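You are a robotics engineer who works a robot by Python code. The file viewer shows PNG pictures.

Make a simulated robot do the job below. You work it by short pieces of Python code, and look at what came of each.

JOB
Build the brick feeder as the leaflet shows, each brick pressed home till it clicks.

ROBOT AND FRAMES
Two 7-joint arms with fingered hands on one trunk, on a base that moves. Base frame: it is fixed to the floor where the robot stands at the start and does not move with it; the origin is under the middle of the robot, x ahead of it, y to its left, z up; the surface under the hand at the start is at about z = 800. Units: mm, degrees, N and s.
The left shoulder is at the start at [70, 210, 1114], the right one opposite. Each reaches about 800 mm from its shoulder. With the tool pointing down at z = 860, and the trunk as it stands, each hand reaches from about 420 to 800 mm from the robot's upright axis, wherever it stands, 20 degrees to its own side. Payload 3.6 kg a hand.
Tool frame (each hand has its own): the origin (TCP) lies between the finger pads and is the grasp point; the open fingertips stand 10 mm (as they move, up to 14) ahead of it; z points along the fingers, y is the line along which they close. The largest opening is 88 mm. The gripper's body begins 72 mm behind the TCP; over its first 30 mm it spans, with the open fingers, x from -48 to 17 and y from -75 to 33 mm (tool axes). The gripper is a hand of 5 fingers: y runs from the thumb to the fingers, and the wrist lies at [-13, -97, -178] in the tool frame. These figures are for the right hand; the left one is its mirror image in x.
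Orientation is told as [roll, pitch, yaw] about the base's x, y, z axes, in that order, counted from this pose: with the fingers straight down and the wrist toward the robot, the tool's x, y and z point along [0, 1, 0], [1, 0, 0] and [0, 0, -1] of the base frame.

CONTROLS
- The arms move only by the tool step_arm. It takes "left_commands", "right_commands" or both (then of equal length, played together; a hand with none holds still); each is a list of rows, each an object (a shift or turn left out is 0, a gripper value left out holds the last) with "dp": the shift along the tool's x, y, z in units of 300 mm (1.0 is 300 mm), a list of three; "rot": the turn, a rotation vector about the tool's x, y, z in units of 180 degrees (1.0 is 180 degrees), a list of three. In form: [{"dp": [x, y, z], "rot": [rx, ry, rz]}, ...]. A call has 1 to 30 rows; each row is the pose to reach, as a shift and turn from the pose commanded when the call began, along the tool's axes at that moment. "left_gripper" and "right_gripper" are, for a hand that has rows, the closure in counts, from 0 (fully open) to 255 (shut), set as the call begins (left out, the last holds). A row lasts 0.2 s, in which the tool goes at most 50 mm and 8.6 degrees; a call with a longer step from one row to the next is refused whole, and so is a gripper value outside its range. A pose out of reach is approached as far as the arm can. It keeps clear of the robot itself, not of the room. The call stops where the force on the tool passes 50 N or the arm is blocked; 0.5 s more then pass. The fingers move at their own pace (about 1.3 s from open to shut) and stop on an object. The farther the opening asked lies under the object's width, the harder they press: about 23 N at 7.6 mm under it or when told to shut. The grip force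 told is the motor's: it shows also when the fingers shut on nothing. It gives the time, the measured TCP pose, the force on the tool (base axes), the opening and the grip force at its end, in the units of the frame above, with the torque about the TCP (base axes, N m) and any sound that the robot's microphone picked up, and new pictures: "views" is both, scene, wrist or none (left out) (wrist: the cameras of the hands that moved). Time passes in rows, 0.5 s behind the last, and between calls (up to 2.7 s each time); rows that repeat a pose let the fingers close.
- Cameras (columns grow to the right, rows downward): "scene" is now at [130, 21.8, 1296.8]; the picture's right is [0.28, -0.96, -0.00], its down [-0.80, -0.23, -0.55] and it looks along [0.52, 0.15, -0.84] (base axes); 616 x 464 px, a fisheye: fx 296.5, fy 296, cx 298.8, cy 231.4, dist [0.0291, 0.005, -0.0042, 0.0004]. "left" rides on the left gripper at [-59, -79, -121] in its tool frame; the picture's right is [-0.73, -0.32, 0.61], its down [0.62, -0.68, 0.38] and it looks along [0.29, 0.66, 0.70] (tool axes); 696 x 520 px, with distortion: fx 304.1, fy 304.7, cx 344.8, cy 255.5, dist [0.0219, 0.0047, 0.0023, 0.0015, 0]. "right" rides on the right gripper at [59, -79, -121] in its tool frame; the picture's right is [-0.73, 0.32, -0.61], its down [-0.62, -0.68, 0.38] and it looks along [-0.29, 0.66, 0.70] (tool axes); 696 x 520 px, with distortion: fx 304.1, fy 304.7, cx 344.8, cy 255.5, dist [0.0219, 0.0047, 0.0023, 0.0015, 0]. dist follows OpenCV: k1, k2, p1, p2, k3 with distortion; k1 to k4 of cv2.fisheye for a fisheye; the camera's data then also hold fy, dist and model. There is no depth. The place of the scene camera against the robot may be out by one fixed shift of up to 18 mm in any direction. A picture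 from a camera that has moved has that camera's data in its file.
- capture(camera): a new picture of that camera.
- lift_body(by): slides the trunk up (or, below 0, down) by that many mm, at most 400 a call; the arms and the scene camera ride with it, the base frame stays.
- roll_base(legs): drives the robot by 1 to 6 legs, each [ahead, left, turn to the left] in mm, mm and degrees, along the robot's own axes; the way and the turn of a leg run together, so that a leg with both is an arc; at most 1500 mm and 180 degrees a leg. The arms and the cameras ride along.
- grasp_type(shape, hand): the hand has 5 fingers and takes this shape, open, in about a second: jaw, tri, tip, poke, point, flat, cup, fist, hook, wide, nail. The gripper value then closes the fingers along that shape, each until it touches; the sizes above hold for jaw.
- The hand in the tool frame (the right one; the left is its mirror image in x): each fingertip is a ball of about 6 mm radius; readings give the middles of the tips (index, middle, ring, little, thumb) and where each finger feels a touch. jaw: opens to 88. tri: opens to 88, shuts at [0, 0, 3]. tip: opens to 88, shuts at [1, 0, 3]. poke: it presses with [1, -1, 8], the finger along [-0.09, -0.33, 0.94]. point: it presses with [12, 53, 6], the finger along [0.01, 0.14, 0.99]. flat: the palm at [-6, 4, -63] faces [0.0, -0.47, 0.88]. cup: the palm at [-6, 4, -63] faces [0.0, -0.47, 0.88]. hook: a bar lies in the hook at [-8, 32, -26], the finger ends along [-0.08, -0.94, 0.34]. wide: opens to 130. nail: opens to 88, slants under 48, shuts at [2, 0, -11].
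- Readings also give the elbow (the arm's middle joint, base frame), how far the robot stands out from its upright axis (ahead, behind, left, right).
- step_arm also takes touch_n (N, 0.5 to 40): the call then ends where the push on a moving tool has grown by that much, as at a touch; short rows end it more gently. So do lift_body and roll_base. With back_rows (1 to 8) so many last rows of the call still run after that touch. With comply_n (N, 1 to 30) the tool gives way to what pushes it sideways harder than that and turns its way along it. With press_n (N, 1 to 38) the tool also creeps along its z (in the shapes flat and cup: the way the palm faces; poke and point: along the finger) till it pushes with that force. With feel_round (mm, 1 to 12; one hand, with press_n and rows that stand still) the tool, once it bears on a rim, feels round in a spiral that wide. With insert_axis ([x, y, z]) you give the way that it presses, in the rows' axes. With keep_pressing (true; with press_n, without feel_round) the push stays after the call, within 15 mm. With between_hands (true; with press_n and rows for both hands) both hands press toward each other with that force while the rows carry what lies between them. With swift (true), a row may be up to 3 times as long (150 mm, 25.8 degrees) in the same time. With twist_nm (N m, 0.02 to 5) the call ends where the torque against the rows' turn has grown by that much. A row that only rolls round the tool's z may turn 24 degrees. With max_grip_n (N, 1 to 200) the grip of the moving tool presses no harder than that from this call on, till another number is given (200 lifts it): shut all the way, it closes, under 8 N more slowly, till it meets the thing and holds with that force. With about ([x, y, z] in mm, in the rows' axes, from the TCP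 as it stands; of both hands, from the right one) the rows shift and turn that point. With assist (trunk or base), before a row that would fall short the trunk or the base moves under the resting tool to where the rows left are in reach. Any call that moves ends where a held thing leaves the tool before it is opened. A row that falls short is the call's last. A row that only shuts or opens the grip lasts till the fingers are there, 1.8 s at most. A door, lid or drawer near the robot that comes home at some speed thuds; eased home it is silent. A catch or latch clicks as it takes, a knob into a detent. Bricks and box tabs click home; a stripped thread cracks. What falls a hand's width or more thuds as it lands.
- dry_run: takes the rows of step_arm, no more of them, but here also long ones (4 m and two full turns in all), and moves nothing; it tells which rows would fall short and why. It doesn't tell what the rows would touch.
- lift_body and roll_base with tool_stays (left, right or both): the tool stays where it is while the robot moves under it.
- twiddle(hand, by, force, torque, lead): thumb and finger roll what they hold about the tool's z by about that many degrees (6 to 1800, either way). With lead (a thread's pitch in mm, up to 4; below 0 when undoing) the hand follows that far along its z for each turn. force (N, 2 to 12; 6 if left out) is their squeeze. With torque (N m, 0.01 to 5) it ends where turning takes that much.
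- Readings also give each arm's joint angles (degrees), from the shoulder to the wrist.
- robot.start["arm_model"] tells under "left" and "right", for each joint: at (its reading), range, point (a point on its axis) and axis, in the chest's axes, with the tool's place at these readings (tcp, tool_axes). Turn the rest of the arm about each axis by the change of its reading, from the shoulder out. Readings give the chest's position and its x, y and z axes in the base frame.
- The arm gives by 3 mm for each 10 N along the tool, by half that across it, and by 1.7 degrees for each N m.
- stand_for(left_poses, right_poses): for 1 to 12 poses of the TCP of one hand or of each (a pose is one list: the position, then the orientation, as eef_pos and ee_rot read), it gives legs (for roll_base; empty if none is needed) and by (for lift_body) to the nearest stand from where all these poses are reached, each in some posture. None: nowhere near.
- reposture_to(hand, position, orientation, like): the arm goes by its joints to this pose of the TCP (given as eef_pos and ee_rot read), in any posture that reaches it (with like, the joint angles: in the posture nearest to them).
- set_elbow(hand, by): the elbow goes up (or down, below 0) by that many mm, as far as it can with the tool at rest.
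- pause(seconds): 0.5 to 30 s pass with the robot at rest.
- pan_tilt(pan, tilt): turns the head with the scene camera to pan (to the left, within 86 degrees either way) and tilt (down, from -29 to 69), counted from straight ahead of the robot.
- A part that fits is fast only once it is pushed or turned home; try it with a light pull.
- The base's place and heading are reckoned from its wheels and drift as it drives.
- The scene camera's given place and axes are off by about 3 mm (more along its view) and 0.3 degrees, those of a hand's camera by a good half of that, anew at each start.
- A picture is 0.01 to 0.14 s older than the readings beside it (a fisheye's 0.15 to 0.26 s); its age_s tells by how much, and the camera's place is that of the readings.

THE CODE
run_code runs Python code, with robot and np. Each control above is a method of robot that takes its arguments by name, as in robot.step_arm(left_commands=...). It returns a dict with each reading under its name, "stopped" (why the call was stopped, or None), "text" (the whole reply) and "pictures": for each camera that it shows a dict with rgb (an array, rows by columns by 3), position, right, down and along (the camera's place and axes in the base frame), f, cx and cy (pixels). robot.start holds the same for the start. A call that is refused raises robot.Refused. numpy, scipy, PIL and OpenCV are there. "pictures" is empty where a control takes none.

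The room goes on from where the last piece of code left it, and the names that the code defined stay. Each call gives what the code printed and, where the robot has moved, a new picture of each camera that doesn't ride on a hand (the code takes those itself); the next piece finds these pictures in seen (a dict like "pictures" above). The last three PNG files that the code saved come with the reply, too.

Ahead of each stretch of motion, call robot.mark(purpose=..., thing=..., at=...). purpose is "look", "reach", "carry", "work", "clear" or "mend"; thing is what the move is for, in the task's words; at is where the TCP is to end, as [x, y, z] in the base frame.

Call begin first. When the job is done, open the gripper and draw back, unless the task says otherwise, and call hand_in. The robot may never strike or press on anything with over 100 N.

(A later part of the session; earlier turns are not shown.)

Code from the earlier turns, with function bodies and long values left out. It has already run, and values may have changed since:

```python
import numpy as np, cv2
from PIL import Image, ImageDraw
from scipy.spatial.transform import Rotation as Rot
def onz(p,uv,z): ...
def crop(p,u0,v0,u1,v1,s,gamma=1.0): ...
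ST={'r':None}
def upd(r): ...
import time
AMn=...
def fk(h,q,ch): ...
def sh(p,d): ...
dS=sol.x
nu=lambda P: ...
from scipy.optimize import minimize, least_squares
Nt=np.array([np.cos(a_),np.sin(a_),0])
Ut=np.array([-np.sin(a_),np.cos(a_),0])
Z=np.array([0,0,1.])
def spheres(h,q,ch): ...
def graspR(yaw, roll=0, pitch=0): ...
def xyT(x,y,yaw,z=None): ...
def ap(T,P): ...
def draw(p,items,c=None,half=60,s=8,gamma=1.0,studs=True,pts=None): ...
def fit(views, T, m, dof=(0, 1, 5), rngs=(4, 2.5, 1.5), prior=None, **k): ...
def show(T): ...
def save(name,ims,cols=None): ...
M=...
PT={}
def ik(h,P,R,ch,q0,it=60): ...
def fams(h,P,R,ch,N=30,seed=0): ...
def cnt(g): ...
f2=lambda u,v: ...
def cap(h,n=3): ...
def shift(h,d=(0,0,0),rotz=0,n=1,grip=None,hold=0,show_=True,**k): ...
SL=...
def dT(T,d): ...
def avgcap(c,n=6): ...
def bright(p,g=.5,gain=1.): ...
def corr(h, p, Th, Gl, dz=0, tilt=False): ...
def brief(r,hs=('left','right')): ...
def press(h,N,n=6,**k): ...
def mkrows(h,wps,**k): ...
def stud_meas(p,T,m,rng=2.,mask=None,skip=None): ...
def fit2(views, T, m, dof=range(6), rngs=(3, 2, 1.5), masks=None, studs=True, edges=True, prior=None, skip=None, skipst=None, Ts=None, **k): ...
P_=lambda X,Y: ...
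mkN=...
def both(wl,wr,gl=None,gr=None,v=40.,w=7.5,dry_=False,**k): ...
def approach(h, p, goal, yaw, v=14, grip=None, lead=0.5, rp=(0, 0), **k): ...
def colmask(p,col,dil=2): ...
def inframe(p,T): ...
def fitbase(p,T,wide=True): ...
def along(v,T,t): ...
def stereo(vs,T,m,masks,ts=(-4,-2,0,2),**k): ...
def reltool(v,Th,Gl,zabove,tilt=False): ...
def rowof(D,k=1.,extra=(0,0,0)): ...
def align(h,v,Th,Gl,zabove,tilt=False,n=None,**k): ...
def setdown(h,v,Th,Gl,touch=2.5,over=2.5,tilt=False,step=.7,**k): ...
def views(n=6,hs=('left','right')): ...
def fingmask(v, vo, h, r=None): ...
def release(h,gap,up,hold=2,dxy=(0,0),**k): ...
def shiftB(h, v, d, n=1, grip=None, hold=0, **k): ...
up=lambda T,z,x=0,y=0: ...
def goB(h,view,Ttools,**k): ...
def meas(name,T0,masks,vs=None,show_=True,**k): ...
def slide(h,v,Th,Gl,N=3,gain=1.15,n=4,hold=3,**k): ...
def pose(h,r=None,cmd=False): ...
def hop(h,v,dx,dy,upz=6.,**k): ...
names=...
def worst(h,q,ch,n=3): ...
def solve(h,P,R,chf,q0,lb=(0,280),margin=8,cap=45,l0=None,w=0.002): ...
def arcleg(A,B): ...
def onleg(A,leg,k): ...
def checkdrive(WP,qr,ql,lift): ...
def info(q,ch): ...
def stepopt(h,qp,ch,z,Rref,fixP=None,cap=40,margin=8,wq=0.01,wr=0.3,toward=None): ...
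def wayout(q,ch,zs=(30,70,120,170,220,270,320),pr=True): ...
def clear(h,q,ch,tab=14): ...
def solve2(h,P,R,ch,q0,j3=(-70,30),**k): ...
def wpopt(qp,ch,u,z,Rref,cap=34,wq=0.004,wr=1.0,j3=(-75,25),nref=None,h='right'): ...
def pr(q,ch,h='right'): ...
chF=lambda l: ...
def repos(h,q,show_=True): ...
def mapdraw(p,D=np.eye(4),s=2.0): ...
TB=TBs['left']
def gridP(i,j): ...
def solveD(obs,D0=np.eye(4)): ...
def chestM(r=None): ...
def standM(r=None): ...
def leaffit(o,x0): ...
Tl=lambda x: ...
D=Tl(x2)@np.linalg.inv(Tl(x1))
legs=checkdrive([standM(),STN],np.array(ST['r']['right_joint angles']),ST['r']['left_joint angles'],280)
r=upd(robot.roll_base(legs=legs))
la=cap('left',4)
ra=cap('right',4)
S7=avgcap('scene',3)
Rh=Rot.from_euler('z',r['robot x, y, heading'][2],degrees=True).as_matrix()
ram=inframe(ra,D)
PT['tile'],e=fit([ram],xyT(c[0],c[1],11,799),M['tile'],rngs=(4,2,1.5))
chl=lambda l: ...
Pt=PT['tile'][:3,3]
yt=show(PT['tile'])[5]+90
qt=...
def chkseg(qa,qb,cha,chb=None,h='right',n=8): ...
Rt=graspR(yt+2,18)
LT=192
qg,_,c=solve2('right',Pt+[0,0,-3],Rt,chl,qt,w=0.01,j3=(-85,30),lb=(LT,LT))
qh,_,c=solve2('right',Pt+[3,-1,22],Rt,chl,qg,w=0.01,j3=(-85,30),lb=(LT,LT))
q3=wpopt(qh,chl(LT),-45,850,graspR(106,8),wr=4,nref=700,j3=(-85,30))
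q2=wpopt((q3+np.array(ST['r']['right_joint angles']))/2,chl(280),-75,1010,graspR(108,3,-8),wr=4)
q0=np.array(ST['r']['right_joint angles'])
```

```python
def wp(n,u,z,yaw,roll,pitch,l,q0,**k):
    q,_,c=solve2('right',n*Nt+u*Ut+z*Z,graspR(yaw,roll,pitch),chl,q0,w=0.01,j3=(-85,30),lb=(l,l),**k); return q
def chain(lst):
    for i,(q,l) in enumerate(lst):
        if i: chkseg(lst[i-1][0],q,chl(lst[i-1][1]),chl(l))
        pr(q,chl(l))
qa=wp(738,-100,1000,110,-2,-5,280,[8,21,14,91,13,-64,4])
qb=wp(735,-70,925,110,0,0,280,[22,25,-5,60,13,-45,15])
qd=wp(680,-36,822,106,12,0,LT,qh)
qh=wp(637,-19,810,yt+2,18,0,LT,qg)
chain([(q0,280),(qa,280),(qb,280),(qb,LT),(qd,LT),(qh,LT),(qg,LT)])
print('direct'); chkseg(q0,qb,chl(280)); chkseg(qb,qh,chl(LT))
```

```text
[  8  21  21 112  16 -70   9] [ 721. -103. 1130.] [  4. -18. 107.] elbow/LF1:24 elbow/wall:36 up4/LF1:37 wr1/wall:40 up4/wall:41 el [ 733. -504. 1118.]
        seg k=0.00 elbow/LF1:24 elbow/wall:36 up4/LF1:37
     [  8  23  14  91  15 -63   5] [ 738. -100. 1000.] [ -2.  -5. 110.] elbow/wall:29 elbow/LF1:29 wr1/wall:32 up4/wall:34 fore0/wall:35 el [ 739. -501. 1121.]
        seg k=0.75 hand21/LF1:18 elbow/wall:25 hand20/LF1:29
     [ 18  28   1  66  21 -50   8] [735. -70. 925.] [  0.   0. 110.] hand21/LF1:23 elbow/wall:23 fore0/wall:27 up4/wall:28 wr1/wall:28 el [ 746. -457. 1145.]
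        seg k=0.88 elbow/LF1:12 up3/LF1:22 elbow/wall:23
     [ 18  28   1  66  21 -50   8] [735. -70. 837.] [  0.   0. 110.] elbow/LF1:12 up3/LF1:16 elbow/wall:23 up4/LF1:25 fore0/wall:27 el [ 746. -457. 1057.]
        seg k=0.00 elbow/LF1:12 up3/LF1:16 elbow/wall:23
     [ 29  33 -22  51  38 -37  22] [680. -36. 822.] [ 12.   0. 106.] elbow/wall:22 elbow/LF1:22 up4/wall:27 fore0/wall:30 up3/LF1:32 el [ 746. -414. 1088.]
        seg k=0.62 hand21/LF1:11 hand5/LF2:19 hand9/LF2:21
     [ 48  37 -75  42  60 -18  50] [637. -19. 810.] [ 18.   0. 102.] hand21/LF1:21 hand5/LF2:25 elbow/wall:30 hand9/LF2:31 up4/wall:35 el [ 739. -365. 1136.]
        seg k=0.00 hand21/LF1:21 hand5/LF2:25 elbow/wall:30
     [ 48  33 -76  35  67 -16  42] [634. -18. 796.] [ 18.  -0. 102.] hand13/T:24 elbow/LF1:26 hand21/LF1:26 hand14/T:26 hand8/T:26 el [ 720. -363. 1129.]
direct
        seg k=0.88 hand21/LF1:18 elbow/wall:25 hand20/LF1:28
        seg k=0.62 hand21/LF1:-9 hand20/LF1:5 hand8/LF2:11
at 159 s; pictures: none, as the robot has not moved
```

```python
qb=wp(738,-50,908,110,1,0,280,qb)
qd=wp(678,-24,812,106,17,0,LT,qd)
qh=wp(637,-18,806,yt+2,18,0,LT,qg)
chain([(q0,280),(qb,280),(qb,LT),(qd,LT),(qh,LT),(qg,LT)])
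```

```text
[  8  21  21 112  16 -70   9] [ 721. -103. 1130.] [  4. -18. 107.] elbow/LF1:24 elbow/wall:36 up4/LF1:37 wr1/wall:40 up4/wall:41 el [ 733. -504. 1118.]
        seg k=0.75 hand21/LF1:22 hand20/LF1:29 hand9/LF2:30
     [ 24  27   0  54  24 -44   3] [738. -50. 908.] [  1.   0. 110.] wr1/wall:22 fore0/wall:33 fore1/wall:34 elbow/wall:35 fore2/wall:35 el [ 734. -431. 1156.]
        seg k=1.00 elbow/LF1:4 up3/LF1:12 up4/LF1:17
     [ 24  27   0  54  24 -44   3] [738. -50. 820.] [  1.   0. 110.] elbow/LF1:4 up3/LF1:12 up4/LF1:17 wr1/wall:22 fore0/wall:33 el [ 734. -431. 1068.]
        seg k=0.00 elbow/LF1:4 up3/LF1:12 up4/LF1:17
     [ 36  34 -36  39  60 -28  13] [678. -24. 812.] [ 17.  -0. 106.] elbow/LF1:27 fore0/wall:27 elbow/wall:27 fore1/wall:31 up4/wall:32 el [ 741. -391. 1107.]
        seg k=1.00 hand21/LF1:23 hand5/LF2:27 hand9/LF2:32
     [ 48  36 -76  39  62 -17  47] [637. -18. 806.] [ 18.  -0. 102.] hand21/LF1:23 hand5/LF2:27 hand9/LF2:32 hand13/T:34 elbow/wall:36 el [ 733. -364. 1134.]
        seg k=0.00 hand21/LF1:23 hand5/LF2:27 hand9/LF2:32
     [ 48  33 -76  35  67 -16  42] [634. -18. 796.] [ 18.  -0. 102.] hand13/T:24 elbow/LF1:26 hand21/LF1:26 hand14/T:26 hand8/T:26 el [ 720. -363. 1129.]
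at 159 s; pictures: none, as the robot has not moved
```

```python
qb=wp(732,-42,822,108,2,0,LT,qd)
def chkseg(qa,qb,cha,chb=None,h='right',n=8):
    chb=chb or cha; w=(1e9,'')
    for k in np.linspace(0,1,n+1):
        ch=(cha[0]+k*(chb[0]-cha[0]),cha[1]); q=np.array(qa)+k*(np.array(qb)-np.array(qa)); c=clear(h,q,ch)[0][:3*len(names)].min()
        if c<w[0]: w=(c,'k=%.2f '%k+worst(h,q,ch,3))
    print('        seg',w[1]); return w[0]
def chain(lst):
    m=1e9
    for i,(q,l) in enumerate(lst):
        if i: m=min(m,chkseg(lst[i-1][0],q,chl(lst[i-1][1]),chl(l)))
        pr(q,chl(l))
    return m
m=chain([(q0,280),(qb,280),(qb,LT),(qd,LT),(qh,LT)])
if m>=12:
    robot.mark(purpose='reach',thing='white 1x4 tile',at=ap(D,Pt).tolist())
    r=repos('right',qb); pr(r['right_joint angles'],chestM())
    rb=cap('right',3); crop(rb,0,0,696,520,2).save('r.png')
```

```text
[  8  21  21 112  16 -70   9] [ 721. -103. 1130.] [  4. -18. 107.] elbow/LF1:24 elbow/wall:36 up4/LF1:37 wr1/wall:40 up4/wall:41 el [ 733. -504. 1118.]
        seg k=0.75 hand21/LF1:10 hand20/LF1:13 hand8/LF2:14
     [ 27  32 -12  52  28 -42  13] [732. -42. 910.] [  2.  -0. 108.] elbow/wall:21 fore0/wall:23 fore1/wall:26 up4/wall:26 fore2/wall:28 el [ 748. -421. 1170.]
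        seg k=0.00 elbow/wall:21 fore0/wall:23 fore1/wall:26
     [ 27  32 -12  52  28 -42  13] [732. -42. 822.] [  2.  -0. 108.] elbow/wall:21 elbow/LF1:21 fore0/wall:23 fore1/wall:26 up4/wall:26 el [ 748. -421. 1082.]
        seg k=0.00 elbow/wall:21 elbow/LF1:21 fore0/wall:23
     [ 36  34 -36  39  60 -28  13] [678. -24. 812.] [ 17.  -0. 106.] elbow/LF1:27 fore0/wall:27 elbow/wall:27 fore1/wall:31 up4/wall:32 el [ 741. -391. 1107.]
        seg k=1.00 hand21/LF1:23 hand5/LF2:27 hand9/LF2:32
     [ 48  36 -76  39  62 -17  47] [637. -18. 806.] [ 18.  -0. 102.] hand21/LF1:23 hand5/LF2:27 hand9/LF2:32 hand13/T:34 elbow/wall:36 el [ 733. -364. 1134.]
at 159 s; pictures: none, as the robot has not moved
```

```python
qb=wp(740,-50,822,110,0,0,LT,qb)
m=chain([(q0,280),(qb,280),(qb,LT),(qd,LT),(qh,LT)])
if m>=12:
    robot.mark(purpose='reach',thing='white 1x4 tile',at=ap(D,Pt).tolist())
    r=repos('right',qb); pr(r['right_joint angles'],chestM())
    rb=cap('right',3); Image.fromarray(mapdraw(rb,D)).save('r.png')
```

```text
[  8  21  21 112  16 -70   9] [ 721. -103. 1130.] [  4. -18. 107.] elbow/LF1:24 elbow/wall:36 up4/LF1:37 wr1/wall:40 up4/wall:41 el [ 733. -504. 1118.]
        seg k=0.75 hand21/LF1:15 hand20/LF1:20 elbow/wall:24
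     [ 24  31  -8  55  26 -43   9] [740. -50. 910.] [ -0.  -0. 110.] elbow/wall:20 fore0/wall:22 wr1/wall:23 fore1/wall:24 up4/wall:25 el [ 749. -430. 1164.]
        seg k=0.00 elbow/wall:20 fore0/wall:22 wr1/wall:23
     [ 24  31  -8  55  26 -43   9] [740. -50. 822.] [ -0.  -0. 110.] elbow/wall:20 elbow/LF1:20 fore0/wall:22 wr1/wall:23 fore1/wall:24 el [ 749. -430. 1076.]
        seg k=0.00 elbow/wall:20 elbow/LF1:20 fore0/wall:22
     [ 36  34 -36  39  60 -28  13] [678. -24. 812.] [ 17.  -0. 106.] elbow/LF1:27 fore0/wall:27 elbow/wall:27 fore1/wall:31 up4/wall:32 el [ 741. -391. 1107.]
        seg k=1.00 hand21/LF1:23 hand5/LF2:27 hand9/LF2:32
     [ 48  36 -76  39  62 -17  47] [637. -18. 806.] [ 18.  -0. 102.] hand21/LF1:23 hand5/LF2:27 hand9/LF2:32 hand13/T:34 elbow/wall:36 el [ 733. -364. 1134.]
t=161.0 stopped=None
 right pos [649.5, 253.4, 908.9] rot [0.1, 0.1, 112.6] F [-0.3, 0.3, 0.1] M [-0.01, 0.01, -0.04] gap 41.6 grip 0.0 q [23, 31, -7, 56, 26, -44, 9]
   tips [[1.3, 27.1, -11.3], [-6.9, -3.4, -39.3], [0.7, -28.6, -10.3]]
   asked [ 24  31  -8  55  26 -43   9]
     [ 23  31  -7  56  26 -44   9] [741. -51. 913.] [  0.  -0. 110.] elbow/wall:17 fore0/wall:19 fore1/wall:21 wr1/wall:22 up4/wall:22 el [ 752. -433. 1162.]
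at 161 s; pictures: scene, r.png
```

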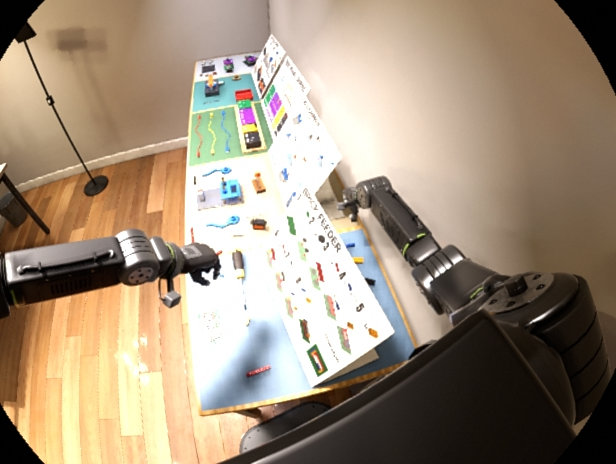

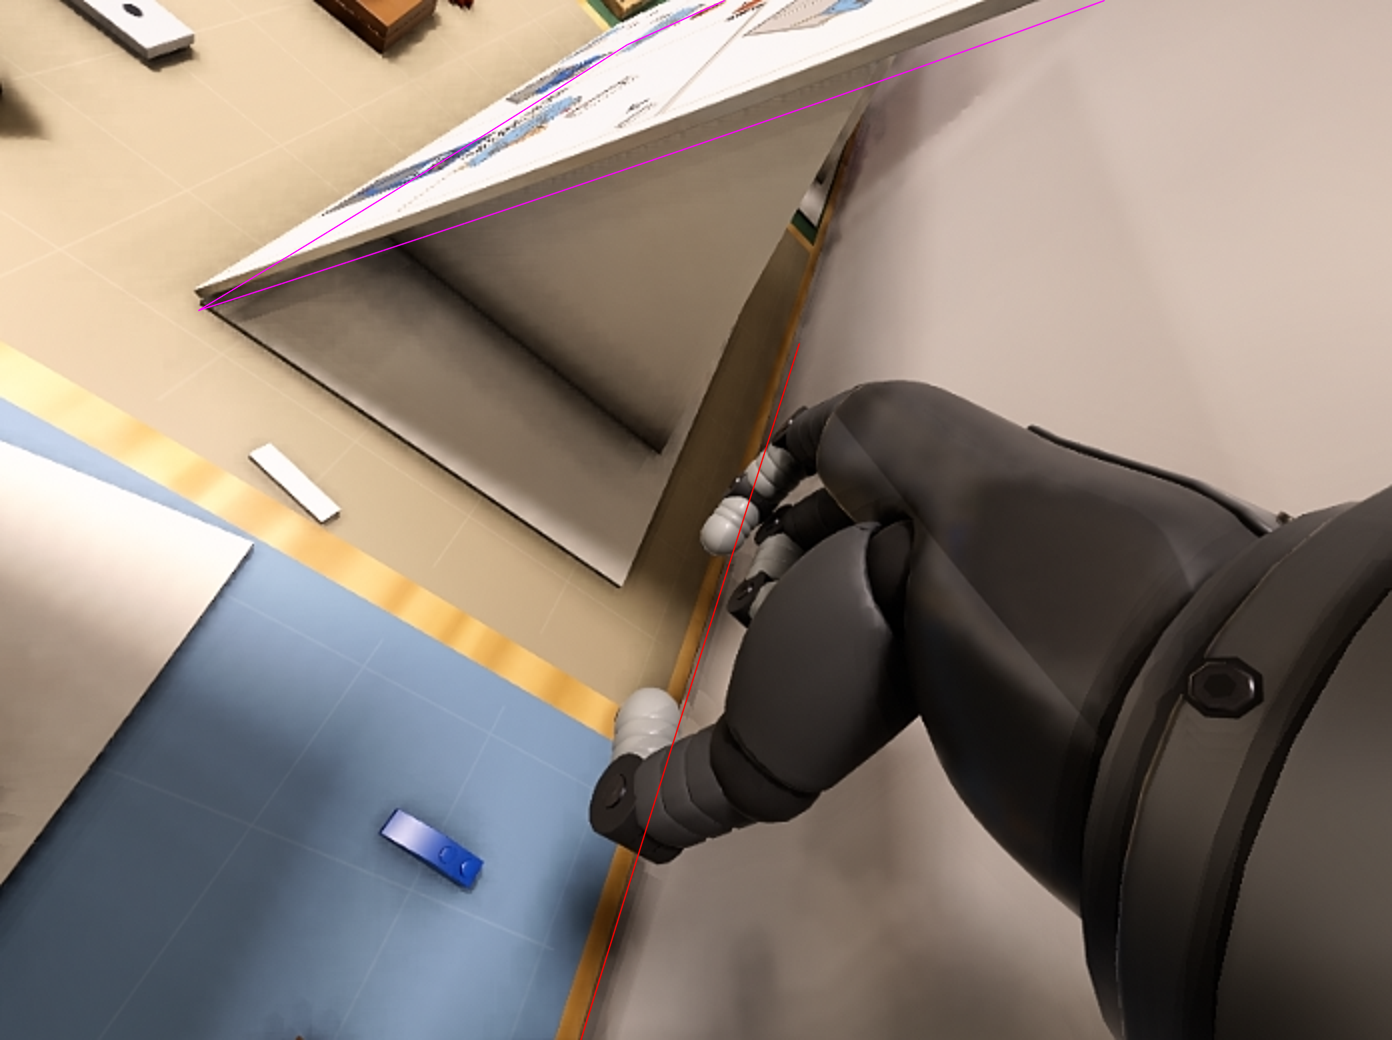

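```python
rbm=inframe(rb,D); ram=inframe(ra,D)
T,e=fit([rbm],PT['tile'],M['tile'],rngs=(6,4,2,1.5)); print(show(T),e)
T2,e=fit([rbm],T,M['tile'],dof=(0,1,2,5),rngs=(2,1.5)); print(show(T2),e); PT['tile']=T
r=upd(robot.lift_body(by=LT-280)); pr(r['right_joint angles'],chestM()); print(r['stopped'],r['right_wrist_force'],r['trunk travel left (down, up)'])
r=repos('right',qd); pr(r['right_joint angles'],chestM())
rc=cap('right',3); rcm=inframe(rc,D)
T,e=fit([rcm],PT['tile'],M['tile'],rngs=(6,4,2,1.5)); print(show(T),e)
T2,e=fit([rcm,rbm],T,M['tile'],dof=(0,1,2,5),rngs=(2,1.5)); print(show(T2),e)
save('r.png',[draw(rcm,[(T,M['tile'])],half=120,s=4)])
```

```text
[591.47 231.44 799.     0.     0.    10.2 ] (0.39, 56)
[589.24 233.8  792.02   0.     0.    10.39] (0.32, 56)
     [ 23  31  -7  56  26 -44   9] [741. -50. 825.] [  0.  -0. 110.] elbow/wall:17 fore0/wall:20 elbow/LF1:22 fore1/wall:22 up4/wall:22 el [ 751. -432. 1074.]
None [-1.2, -0.5, -0.2] [-842.0, 98.0]
t=163.9 stopped=None
 right pos [584.0, 249.7, 811.2] rot [17.0, 0.1, 108.6] F [0.0, 0.1, -0.2] M [0.01, -0.03, -0.03] gap 41.6 grip 0.0 q [36, 34, -36, 40, 60, -28, 13]
   tips [[1.3, 27.1, -11.3], [-6.9, -3.4, -39.3], [0.7, -28.6, -10.3]]
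   asked [ 36  34 -36  39  60 -28  13]
     [ 36  34 -36  40  60 -28  13] [681. -25. 813.] [ 17.   0. 106.] fore0/wall:24 elbow/wall:24 fore1/wall:27 up4/wall:29 elbow/LF1:30 el [ 744. -392. 1108.]
[591.61 228.86 799.     0.     0.    10.32] (0.13, 56)
[589.84 232.11 793.91   0.     0.    10.55] (0.16, 112)
at 164 s; pictures: scene, r.png
```

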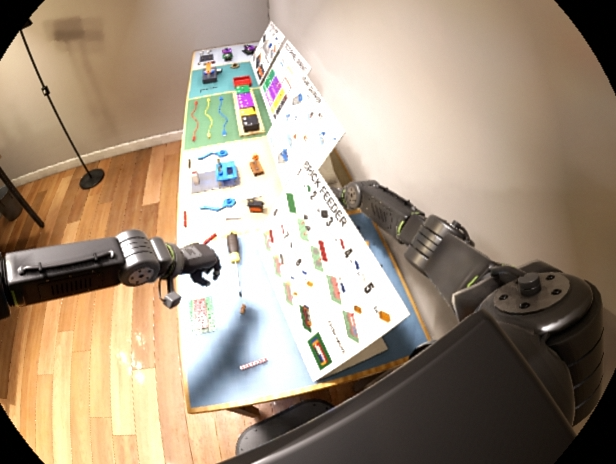

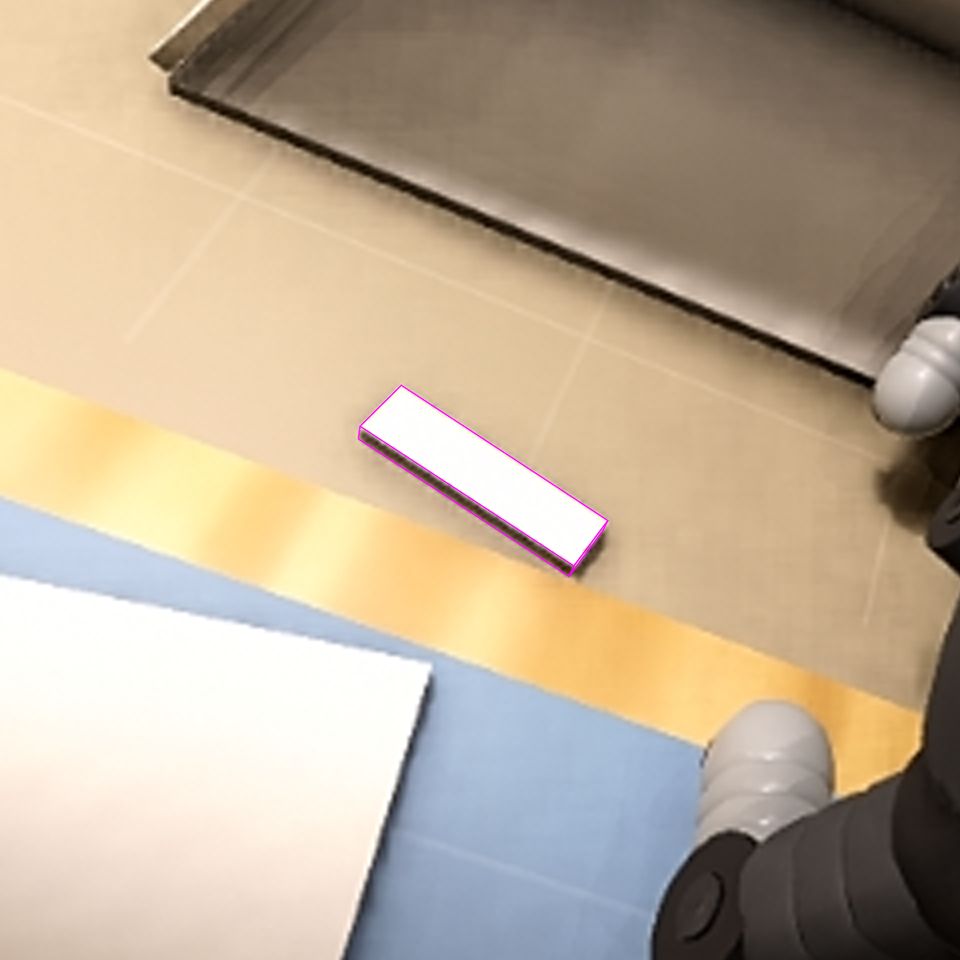

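```python
T,e=fit([rcm],up(T,-1.2),M['tile'],rngs=(3,1.5)); PT['tile']=T; Pt=T[:3,3]; yt=show(T)[5]+90; print(show(T))
Rt=graspR(yt+1.5,18)
# the model's tool sits a little off the measured one here
off=fk('right',ST['r']['right_joint angles'],chestM())[2]-rcm['tool'][:3,3]; print(off)
Pg=Pt+[0,0,1.2+.9]-Rt@np.array([0,0,-4.]); print(Pg)
qh,_,c=solve2('right',Pg+off+[0,0,11],Rt,chl,qh,w=0.02,j3=(-85,30),lb=(LT,LT))
m=chain([(np.array(ST['r']['right_joint angles']),LT),(qh,LT)])
if m>12:
    r=repos('right',qh); pr(r['right_joint angles'],chestM())
    rd=cap('right',3); rdm=inframe(rd,D)
    T,e=fit([rdm],PT['tile'],M['tile'],rngs=(6,4,2,1.5),masks=[mkN]); print(show(T),e,show(np.linalg.inv(rdm['tool'])@T))
    save('r.png',[draw(rdm,[(T,M['tile'])],half=100,s=5)])
```

```text
[591.25 229.41 797.8    0.     0.    10.36]
[ 4.56 -1.12  1.8 ]
[590.04 229.16 796.1 ]
     [ 36  34 -36  40  60 -28  13] [681. -25. 813.] [ 17.   0. 106.] fore0/wall:24 elbow/wall:24 fore1/wall:27 up4/wall:29 elbow/LF1:30 el [ 744. -392. 1108.]
        seg k=1.00 hand21/LF1:20 elbow/wall:26 hand5/LF2:28
     [ 47  37 -74  43  55 -19  54] [636. -22. 809.] [ 18.   0. 102.] hand21/LF1:20 elbow/wall:26 hand5/LF2:28 up4/wall:31 hand9/LF2:32 el [ 742. -368. 1135.]
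t=166.4 stopped=None
 right pos [544.8, 230.8, 808.9] rot [17.9, 0.2, 104.7] F [0.1, -1.0, 0.2] M [-0.01, -0.02, -0.01] gap 41.6 grip 0.0 q [47, 38, -75, 46, 53, -19, 57]
   tips [[1.3, 27.1, -11.3], [-6.9, -3.4, -39.3], [0.7, -28.6, -10.3]]
   asked [ 47  37 -74  43  55 -19  54]
     [ 47  38 -75  46  53 -19  57] [637. -25. 810.] [ 18.  -0. 102.] elbow/wall:19 hand21/LF1:20 up4/wall:24 hand5/LF2:29 hand9/LF2:32 el [ 749. -369. 1136.]
[591.83 233.24 797.8    0.     0.    10.3 ] (0.38, 53) [  -4.72    4.62   11.11 -179.41   17.81 -178.17]
at 166 s; pictures: scene, r.png
```

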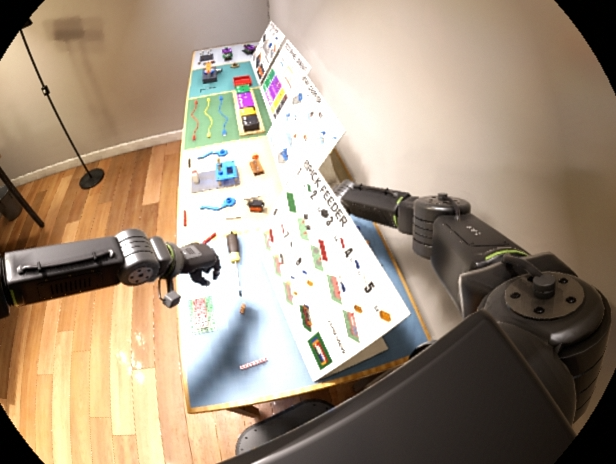

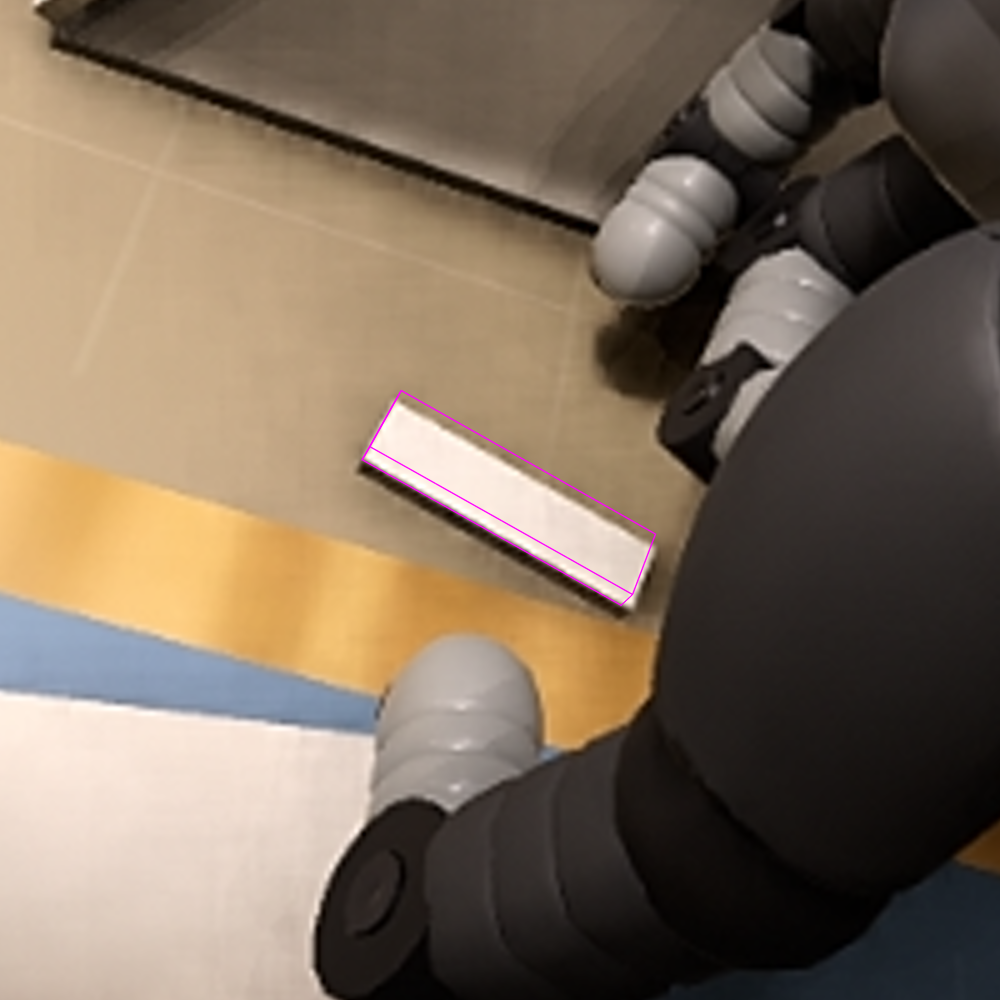

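```python
notop=lambda q:q[2]<3.0
T,e=fit2([rdm],up(T,0,0,-1.8),M['tile'],dof=(0,1,5),rngs=(3,2,1.5),inner=True,skip=notop,studs=False); print(show(T),e,show(np.linalg.inv(rdm['tool'])@T))
T2,e=fit2([rdm],T,M['tile'],dof=(0,1,2,5),rngs=(2,1.5),inner=True,skip=notop,studs=False); print(show(T2),e)
a1=draw(rdm,[(T,M['tile'])],half=50,s=6)
PT['tile']=T; Pt=T[:3,3]
Pg=Pt+[0,0,2.1]-Rt@np.array([0,0,-4.]); d=Pg-rdm['tool'][:3,3]; print(d)
e1=rdm['tool'][:3,:3].T
rows=[{'dp':(e1@np.array([d[0]*k,d[1]*k,z])/300).tolist()} for k,z in[(.5,-.5),(1,-1.5),(1,-3),(1,-5),(1,d[2]+4.5)]]
r=upd(robot.step_arm(right_commands=rows,right_gripper=cnt(17))); brief(r,('right',)); pr(r['right_joint angles'],chestM())
re=cap('right',3); rem=inframe(re,D)
mkN2=fingmask(re,re,'right')
T,e=fit2([rem],T,M['tile'],dof=(0,1,5),rngs=(3,2,1.5),inner=True,skip=notop,studs=False,masks=[mkN2]); print(show(T),e,show(np.linalg.inv(rem['tool'])@T),Pg-rem['tool'][:3,3])
save('r.png',[a1,draw(rem,[(T,M['tile'])],half=50,s=6)])
```

```text
[592.16 231.66 797.8    0.     0.    10.29] (0.15, 52) [  -4.72    3.01   11.11 -179.4    17.81 -178.16]
[592.3  230.08 800.52   0.     0.    10.29] (0.05, 52)
[ -0.77   2.91 -13.72]
t=168.0 stopped=None
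 right pos [544.4, 236.0, 800.7] rot [18.0, 0.1, 104.7] F [0.7, 0.8, 0.4] M [0.0, 0.01, -0.02] gap 16.4 grip 0.0 q [48, 36, -76, 40, 59, -17, 51]
   tips [[1.9, 11.0, -11.1], [-6.9, -3.4, -39.3], [1.7, -15.5, -11.8]]
     [ 48  36 -76  40  59 -17  51] [639. -22. 803.] [ 18.  -0. 102.] hand21/LF1:25 hand13/T:31 elbow/wall:31 hand5/LF2:31 hand14/T:33 el [ 737. -366. 1133.]
[592.35 230.88 797.8    0.     0.    10.59] (0.14, 38) [  -1.36   -0.09    2.99 -179.42   17.73 -178.4 ] [-1.    0.51 -4.96]
at 168 s; pictures: scene, r.png
```

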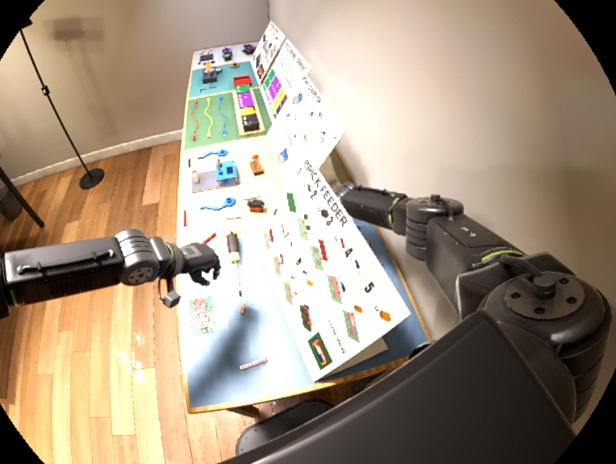

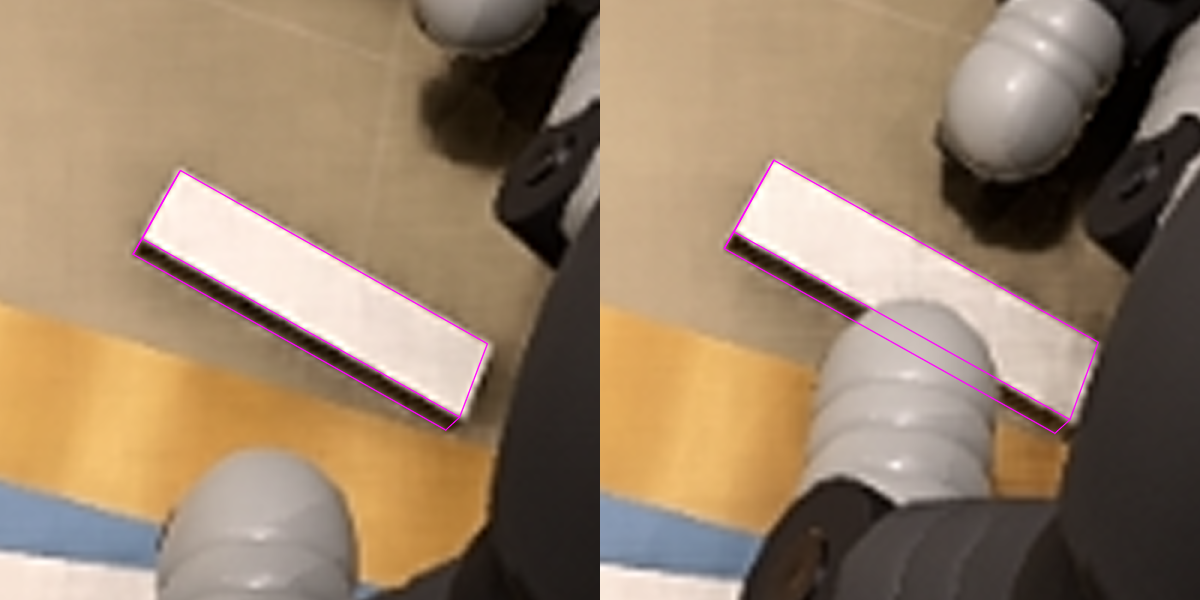

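```python
tp=ap(rem['tool'],[1.2,-2.0,-4]); d=np.array([592.4,230.3,0])-tp; d[2]=0; print(d)
e1=rem['tool'][:3,:3].T; ax=(e1@[0,0,-1.]).tolist()
row={'dp':(e1@d/300).tolist()}
r=upd(robot.step_arm(right_commands=[row]*9,press_n=3,insert_axis=ax)); brief(r,('right',))
rf=cap('right',2); rfm=inframe(rf,D); print(show(rfm['tool']))
save('r.png',[draw(rfm,[],c=(328,300),half=50,s=6)])
```

```text
[-0.04  1.34  0.  ]
t=170.2 stopped=None
 right pos [544.0, 237.5, 795.2] rot [18.0, 0.1, 104.7] F [-0.3, -0.3, 2.8] M [-0.03, -0.03, 0.0] gap 17.8 grip 0.0 q [48, 34, -76, 36, 65, -16, 45]
   tips [[1.7, 13.3, -10.5], [-7.4, -2.9, -39.2], [1.7, -15.5, -11.8]]
  > right_mean force: [-0.34, -0.17, 1.38]
  > right_touch: [[-2.4, 9.7, -6.8], -, -, -, [-2.1, -12.3, -5.6]]
[ 591.22  233.05  795.78 -179.94  -17.85 -167.93]
at 170 s; pictures: scene, r.png
```

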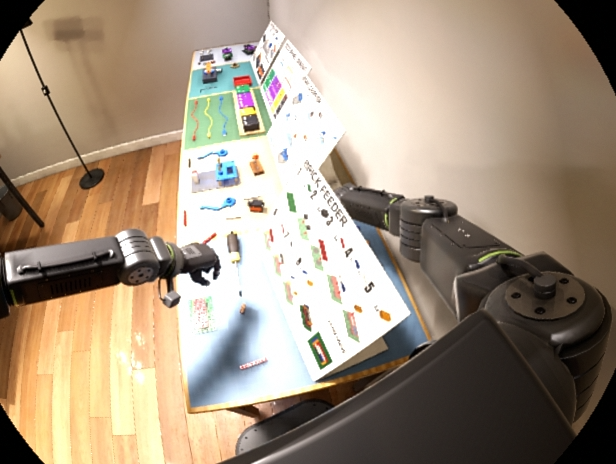

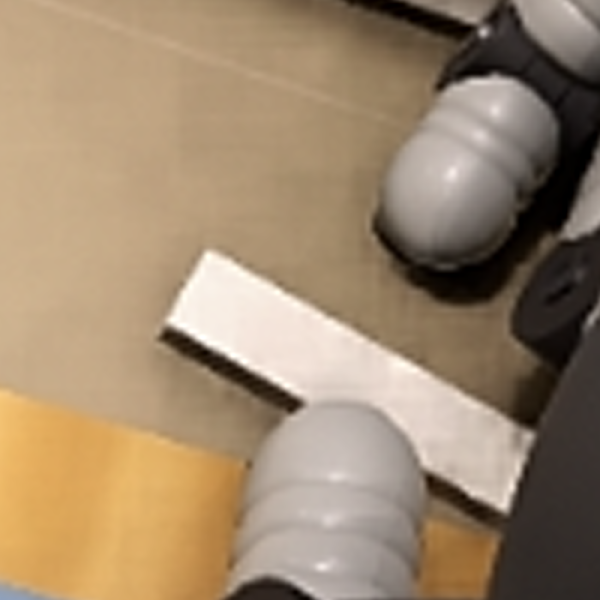

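```python
r=press('right',3,7,right_gripper=255,max_grip_n=5,insert_axis=ax)
rg=cap('right',2)
robot.mark(purpose='carry',thing='white 1x4 tile',at=ap(D@TB,[-4,-4,16]).tolist())
r=shift('right',(0,0,13),n=2)
rh=cap('right',3)
save('r.png',[draw(rg,[],c=(335,300),half=50,s=6),draw(rh,[],c=(335,300),half=50,s=6)]); pr(r['right_joint angles'],chestM())
```

```text
t=172.2 stopped=None
 right pos [545.1, 237.4, 795.5] rot [18.0, 0.1, 104.7] F [-0.2, -0.4, 2.5] M [-0.02, -0.02, 0.04] gap 4.1 grip 5.0 q [48, 34, -76, 37, 64, -16, 45]
   tips [[2.3, 6.1, -10.7], [-7.6, -2.5, -45.9], [2.3, -11.4, -12.4]]
  > right_mean force: [0.37, -0.23, 2.64]
  > right_touch: [[1.5, 1.6, -6.1], -, -, -, [-0.5, -5.7, -6.0]]
t=173.1 stopped=None
 right pos [542.4, 236.9, 808.6] rot [18.0, 0.1, 104.7] F [-0.1, -0.2, 0.0] M [-0.01, -0.04, 0.0] gap 3.4 grip 3.4 q [48, 37, -75, 43, 57, -19, 53]
   tips [[3.0, 6.1, -9.6], [-7.6, -2.5, -45.9], [2.3, -11.4, -12.4]]
  > right_touch: [[-0.3, 1.6, -5.6], -, -, -, [-0.9, -6.0, -5.8]]
     [ 48  37 -75  43  57 -19  53] [637. -19. 808.] [ 18.   0. 102.] hand21/LF1:22 hand5/LF2:26 elbow/wall:27 hand9/LF2:32 up4/wall:32 el [ 742. -364. 1135.]
at 173 s; pictures: scene, r.png
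```

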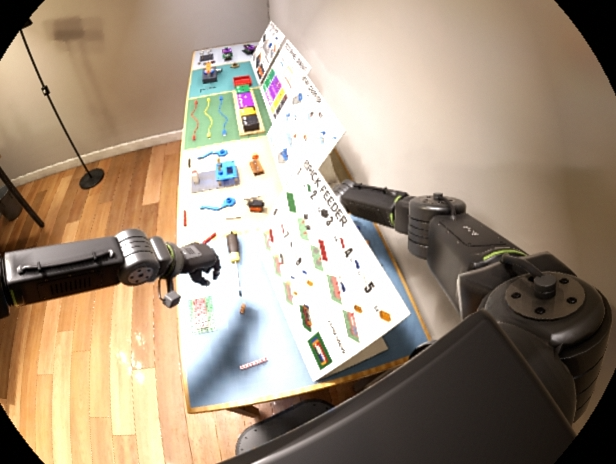

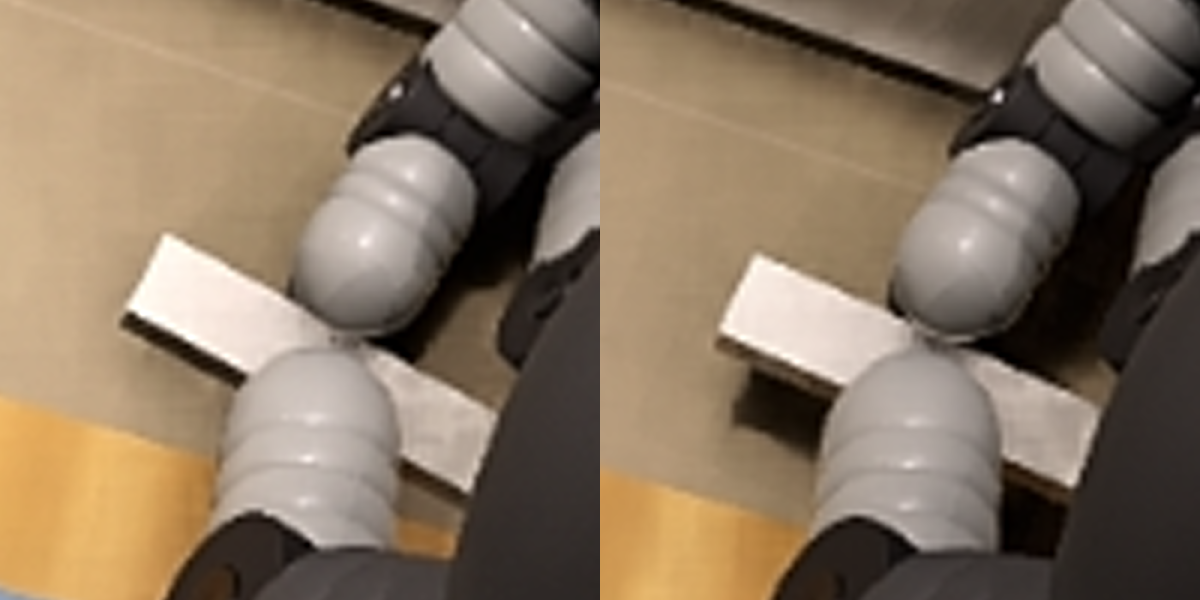

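```python
qnow=np.array(ST['r']['right_joint angles'])
qe=wp(742,-95,950,111,-2,-8,LT,[10,25,10,90,15,-60,5])
qf=wp(730,-105,1125,108,2,-32,LT,[10,22,20,120,15,-70,8])
print('exit'); chain([(qnow,LT),(qd,LT),(qb,LT),(qe,LT),(qf,LT)])
print('short'); chkseg(qnow,qb,chl(LT)); chkseg(qb,qf,chl(LT))
Gt=TB@SL['tile']; yb=show(TB)[5]; print(show(Gt),nu(Gt[:3,3]))
for q,mg in fams('right',Gt[:3,3]+[0,0,25],graspR(yb-90,12),chl(LT),N=24)[:4]: pr(q,chl(LT)); print(mg)
Pl=ap(TB,[88,-45,60])
ql,mg=ik('left',Pl,graspR(yb+180),chl(LT),ST['r']['left_joint angles']); pr(ql,chl(LT),'left'); print(mg)
ql2,mg=ik('left',Gt[:3,3]+[0,0,12],graspR(yb+180),chl(LT),ql); pr(ql2,chl(LT),'left'); print(mg)
```

```text
exit
     [ 48  37 -75  43  57 -19  53] [637. -19. 808.] [ 18.   0. 102.] hand21/LF1:22 hand5/LF2:26 elbow/wall:27 hand9/LF2:32 up4/wall:32 el [ 742. -364. 1135.]
        seg k=0.00 hand21/LF1:22 hand5/LF2:26 elbow/wall:27
     [ 36  34 -36  39  60 -28  13] [679. -23. 810.] [ 17.   0. 106.] elbow/wall:26 fore0/wall:26 elbow/LF1:27 fore1/wall:30 up4/wall:31 el [ 742. -389. 1105.]
        seg k=1.00 elbow/wall:19 elbow/LF1:21 fore0/wall:21
     [ 24  31  -8  55  26 -43   9] [741. -49. 820.] [  0.   0. 110.] elbow/wall:19 elbow/LF1:21 fore0/wall:21 wr1/wall:22 fore1/wall:23 el [ 749. -429. 1074.]
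        seg k=0.50 elbow/LF1:16 up3/LF1:18 elbow/wall:20
     [  8  25  15  97  17 -66   5] [742. -95. 950.] [ -2.  -8. 111.] hand21/LF1:20 elbow/wall:20 up4/wall:25 elbow/LF1:25 fore0/wall:26 el [ 749. -498. 1036.]
        seg k=0.00 hand21/LF1:20 elbow/wall:20 up4/wall:25
     [  8  23  23 122  15 -68  11] [ 730. -105. 1125.] [  2. -32. 107.] elbow/wall:24 elbow/LF1:24 up3/LF1:26 up4/wall:29 fore0/wall:33 el [ 745. -503. 1033.]
short
        seg k=0.25 hand21/LF1:11 hand5/LF2:18 hand9/LF2:19
        seg k=0.50 hand21/LF1:2 hand20/LF1:11 elbow/LF1:14
[ 362.85 -138.8   817.      0.04   -0.11  -64.45] [[ 280. -270.]]
     [ 56  13 -89  60 100 -43 -43] [ 280. -270.  842.] [  12.   -0. -154.] elbow/LF1:8 up4/LF1:21 fore0/LF1:41 up3/LF1:48 fore1/LF1:52 el [ 609. -344. 1134.]
35.894487830935546
     [  65   11 -108   60  -59   34  131] [ 280. -270.  842.] [  12.   -0. -154.] elbow/LF1:43 up4/LF1:56 fore0/LF1:61 fore1/LF1:70 hand13/T:72 el [ 597. -325. 1169.]
34.487526776942595
     [ 49  45 -99 118   6 -64  85] [ 243. -367.  861.] [ -0.   0. 116.] hand8/T:92 hand13/T:94 hand19/T:95 hand18/T:98 hand17/T:98 el [  -7. -588. 1147.]
17.125956913955036
     [ 52  28 -98  93  14 -56  81] [ 280. -270.  829.] [ -0.   0. 116.] hand8/T:59 hand13/T:61 hand19/T:62 hand18/T:65 hand17/T:65 el [  56. -523. 1128.]
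24.743470382443526
at 173 s; pictures: none, as the robot has not moved
```

```python
def armgap(qr,ql,ch):
    Cr,rr_,_,_,_=spheres('right',qr,ch); Cl,rl,_,_,_=spheres('left',ql,ch)
    return (np.linalg.norm(Cr[:,None]-Cl[None],axis=2)-rr_[:,None]-rl[None]).min(1)
def viaopt(qa,qb_,ch,nv=1,ql=None,init=None,cap=30,n=6,lam=0.0004):
    m=AMn['right']; lo,hi=(m['rng']+[8,-8]).T; qa=np.array(qa,float); qb_=np.array(qb_,float)
    x0=np.concatenate(init if init is not None else [qa+(qb_-qa)*(i+1)/(nv+1) for i in range(nv)])
    def Q(x): return [qa]+list((x[:-1]*20).reshape(nv,7))+[qb_]
    def iq(x):
        q=Q(x); o=[]
        for i in range(nv+1):
            for k in (np.arange(n)+1)/n if i<nv else (np.arange(n-1)+1)/n:
                qq=q[i]+k*(q[i+1]-q[i]); c=clear('right',qq,ch)[0].reshape(4,-1); c[3]-=10
                o.append(c.min(0)); 
                if ql is not None: o.append(armgap(qq,ql,ch)-15)
        return (np.concatenate(o)-x[-1]*20)/30
    ob=lambda x:-x[-1]+lam*sum(np.sum((b-a)**2*[1,1,1,1,.3,.3,.15]) for a,b in zip(Q(x),Q(x)[1:]))/20
    s=minimize(ob,np.r_[x0,0]/20,method='SLSQP',bounds=list(zip(np.r_[np.tile(lo,nv),-100]/20,np.r_[np.tile(hi,nv),cap]/20)),constraints=[{'type':'ineq','fun':iq}],options={'maxiter':40})
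    print('via clearance',round(s.x[-1]*20)); return Q(s.x)[1:-1]
qp,_,c=solve('right',Gt[:3,3]+[0,0,30],graspR(yb-90,11),chl,[65,11,-115,60,120,-34,-50],lb=(LT,LT),w=0.01); pr(qp,chl(LT))
t0=time.time(); qv=viaopt(qf,qp,chl(LT),1,ql,init=[np.array([60,25,-40,105,50,-55,0.])]); print(time.time()-t0)
chain([(qf,LT),(qv[0],LT),(qp,LT)]); print(armgap(qp,ql,chl(LT)).min())
for k in np.linspace(0,1,5): pr(qv[0]+k*(qp-qv[0]),chl(LT))
```

```text
[  68   12 -111   62  122  -32  -48] [ 280. -270.  847.] [  11.   -0. -154.] elbow/LF1:51 up4/LF1:64 fore0/LF1:65 fore1/LF1:74 hand13/T:77 el [ 598. -320. 1178.]
via clearance 14
2.5022594928741455
     [  8  23  23 122  15 -68  11] [ 730. -105. 1125.] [  2. -32. 107.] elbow/wall:24 elbow/LF1:24 up3/LF1:26 up4/wall:29 fore0/wall:33 el [ 745. -503. 1033.]
        seg k=0.25 elbow/LF1:12 up3/LF1:15 elbow/wall:23
     [ 43  37 -27  92  70 -49 -13] [ 444.  -61. 1146.] [  6. -32. 164.] elbow/wall:14 up4/wall:19 up3/wall:38 elbow/LF1:56 up2/wall:58 el [ 755. -370. 1136.]
        seg k=0.00 elbow/wall:14 up4/wall:19 up3/wall:38
     [  68   12 -111   62  122  -32  -48] [ 280. -270.  847.] [  11.   -0. -154.] elbow/LF1:51 up4/LF1:64 fore0/LF1:65 fore1/LF1:74 hand13/T:77 el [ 598. -320. 1178.]
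48.62904231001626
     [ 43  37 -27  92  70 -49 -13] [ 444.  -61. 1146.] [  6. -32. 164.] elbow/wall:14 up4/wall:19 up3/wall:38 elbow/LF1:56 up2/wall:58 el [ 755. -370. 1136.]
     [ 49  31 -48  85  83 -45 -22] [ 334. -129. 1067.] [ 11. -25. 178.] fore0/LF1:28 elbow/LF1:28 fore1/LF1:31 fore2/LF1:37 up4/LF1:41 el [ 712. -351. 1138.]
     [ 55  24 -69  77  96 -40 -30] [ 270. -203.  990.] [  15.  -19. -170.] elbow/LF1:16 fore0/LF1:21 up4/LF1:29 fore1/LF1:31 fore2/LF1:44 el [ 671. -336. 1147.]
     [ 61  18 -90  70 109 -36 -39] [ 255. -258.  914.] [  15.  -10. -161.] elbow/LF1:26 up4/LF1:39 fore0/LF1:42 fore1/LF1:54 up3/LF1:65 el [ 633. -326. 1160.]
     [  68   12 -111   62  122  -32  -48] [ 280. -270.  847.] [  11.   -0. -154.] elbow/LF1:51 up4/LF1:64 fore0/LF1:65 fore1/LF1:74 hand13/T:77 el [ 598. -320. 1178.]
at 173 s; pictures: none, as the robot has not moved
```

```python
qv=viaopt(q0,qp,chl(280),1,ql,init=[np.array([50,25,-40,100,60,-55,-10.])],cap=35)
m=chain([(q0,280),(qv[0],280),(qp,280),(qp,LT)]); print('direct'); chkseg(q0,qp,chl(280))
r=repos('right',qd)
if r['right_finger_gap']>1.5:
    r=repos('right',qb)
    r=upd(robot.lift_body(by=280-LT)); brief(r,('right',)); pr(r['right_joint angles'],chestM())
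    r=repos('right',q0); pr(r['right_joint angles'],chestM())
    ri=cap('right',3); save('r.png',[draw(ri,[],c=(335,300),half=50,s=6)])
```

```text
via clearance 35
     [  8  21  21 112  16 -70   9] [ 722. -101. 1128.] [  4. -18. 107.] elbow/LF1:23 elbow/wall:35 up4/LF1:36 wr1/wall:39 up4/wall:40 el [ 734. -503. 1117.]
        seg k=0.00 elbow/LF1:23 elbow/wall:35 up4/LF1:36
     [ 99  37 -41  87  70 -51 -17] [ 430. -108. 1690.] [ -54.  -47. -155.] elbow/wall:34 up4/wall:39 up3/wall:55 up2/wall:71 fore0/wall:86 el [ 734. -314. 1456.]
        seg k=0.00 elbow/wall:34 up4/wall:39 up3/wall:55
     [  68   12 -111   62  122  -32  -48] [ 280. -270.  935.] [  11.   -0. -154.] fore0/LF1:127 fore1/LF1:129 fore2/LF1:133 elbow/LF1:136 fore3/LF1:139 el [ 598. -320. 1266.]
        seg k=1.00 elbow/LF1:51 up4/LF1:64 fore0/LF1:65
     [  68   12 -111   62  122  -32  -48] [ 280. -270.  847.] [  11.   -0. -154.] elbow/LF1:51 up4/LF1:64 fore0/LF1:65 fore1/LF1:74 hand13/T:77 el [ 598. -320. 1178.]
direct
        seg k=0.12 elbow/LF1:4 up4/LF1:17 fore0/LF1:45
t=174.7 stopped=None
 right pos [582.6, 251.1, 810.1] rot [17.2, 0.1, 108.5] F [-1.0, -0.1, 0.5] M [0.01, 0.02, 0.0] gap 3.3 grip 3.0 q [36, 35, -39, 40, 61, -27, 14]
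   tips [[3.0, 6.1, -9.6], [-7.2, -3.4, -44.3], [2.2, -10.0, -12.3]]
  > right_touch: [[0.4, 1.5, -6.1], -, -, -, [-0.8, -6.2, -5.4]]
   asked [ 36  34 -36  39  60 -28  13]
t=176.1 stopped=None
 right pos [649.6, 252.1, 822.4] rot [0.2, 0.2, 112.5] F [0.1, 0.5, 0.9] M [0.0, 0.03, -0.03] gap 1.4 grip 3.3 q [23, 31, -8, 56, 26, -44, 10]
   tips [[3.0, 6.1, -9.6], [-6.5, -2.6, -46.0], [3.5, -9.4, -10.7]]
  > right_touch: [[0.0, 1.3, -5.3], -, -, -, [-1.2, -5.7, -4.7]]
   asked [ 24  31  -8  55  26 -43   9]
t=177.8 stopped=None
 right pos [649.9, 253.1, 910.9] rot [0.2, 0.2, 112.5] F [-0.1, -0.5, -0.9] M [0.0, -0.01, 0.0] gap 1.4 grip 2.8 q [23, 31, -7, 57, 26, -44, 10]
   tips [[2.7, 4.9, -9.9], [-7.2, -2.5, -44.1], [2.4, -9.7, -11.2]]
  > right_touch: [[-0.5, 1.9, -5.1], -, -, -, [-1.0, -6.7, -5.0]]
     [ 23  31  -7  57  26 -44  10] [740. -52. 912.] [  0.   0. 110.] elbow/wall:17 fore0/wall:20 fore1/wall:22 up4/wall:22 wr1/wall:23 el [ 751. -433. 1161.]
t=179.8 stopped=stopped (right hand): the held thing left the tool; the commanded pose is now the measured one
 right pos [653.3, 202.1, 1121.5] rot [4.5, -17.5, 109.4] F [0.5, -0.1, 0.2] M [-0.01, -0.03, 0.0] gap 0.0 grip 5.0 q [7, 25, 18, 110, 17, -69, 13]
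   tips [[3.9, 2.3, -10.8], [-6.9, -2.4, -47.9], [3.0, -7.4, -13.1]]
  > heard: thud
  > stopped (right hand): the held thing left the tool; the commanded pose is now the measured one
   asked [  8  21  21 112  16 -70   9]
     [  7  25  18 110  17 -69  13] [ 720.  -98. 1122.] [  5. -18. 107.] elbow/wall:18 up4/wall:23 fore0/wall:29 fore1/wall:32 fore2/wall:35 el [ 751. -504. 1124.]
at 180 s; pictures: scene, r.png
```

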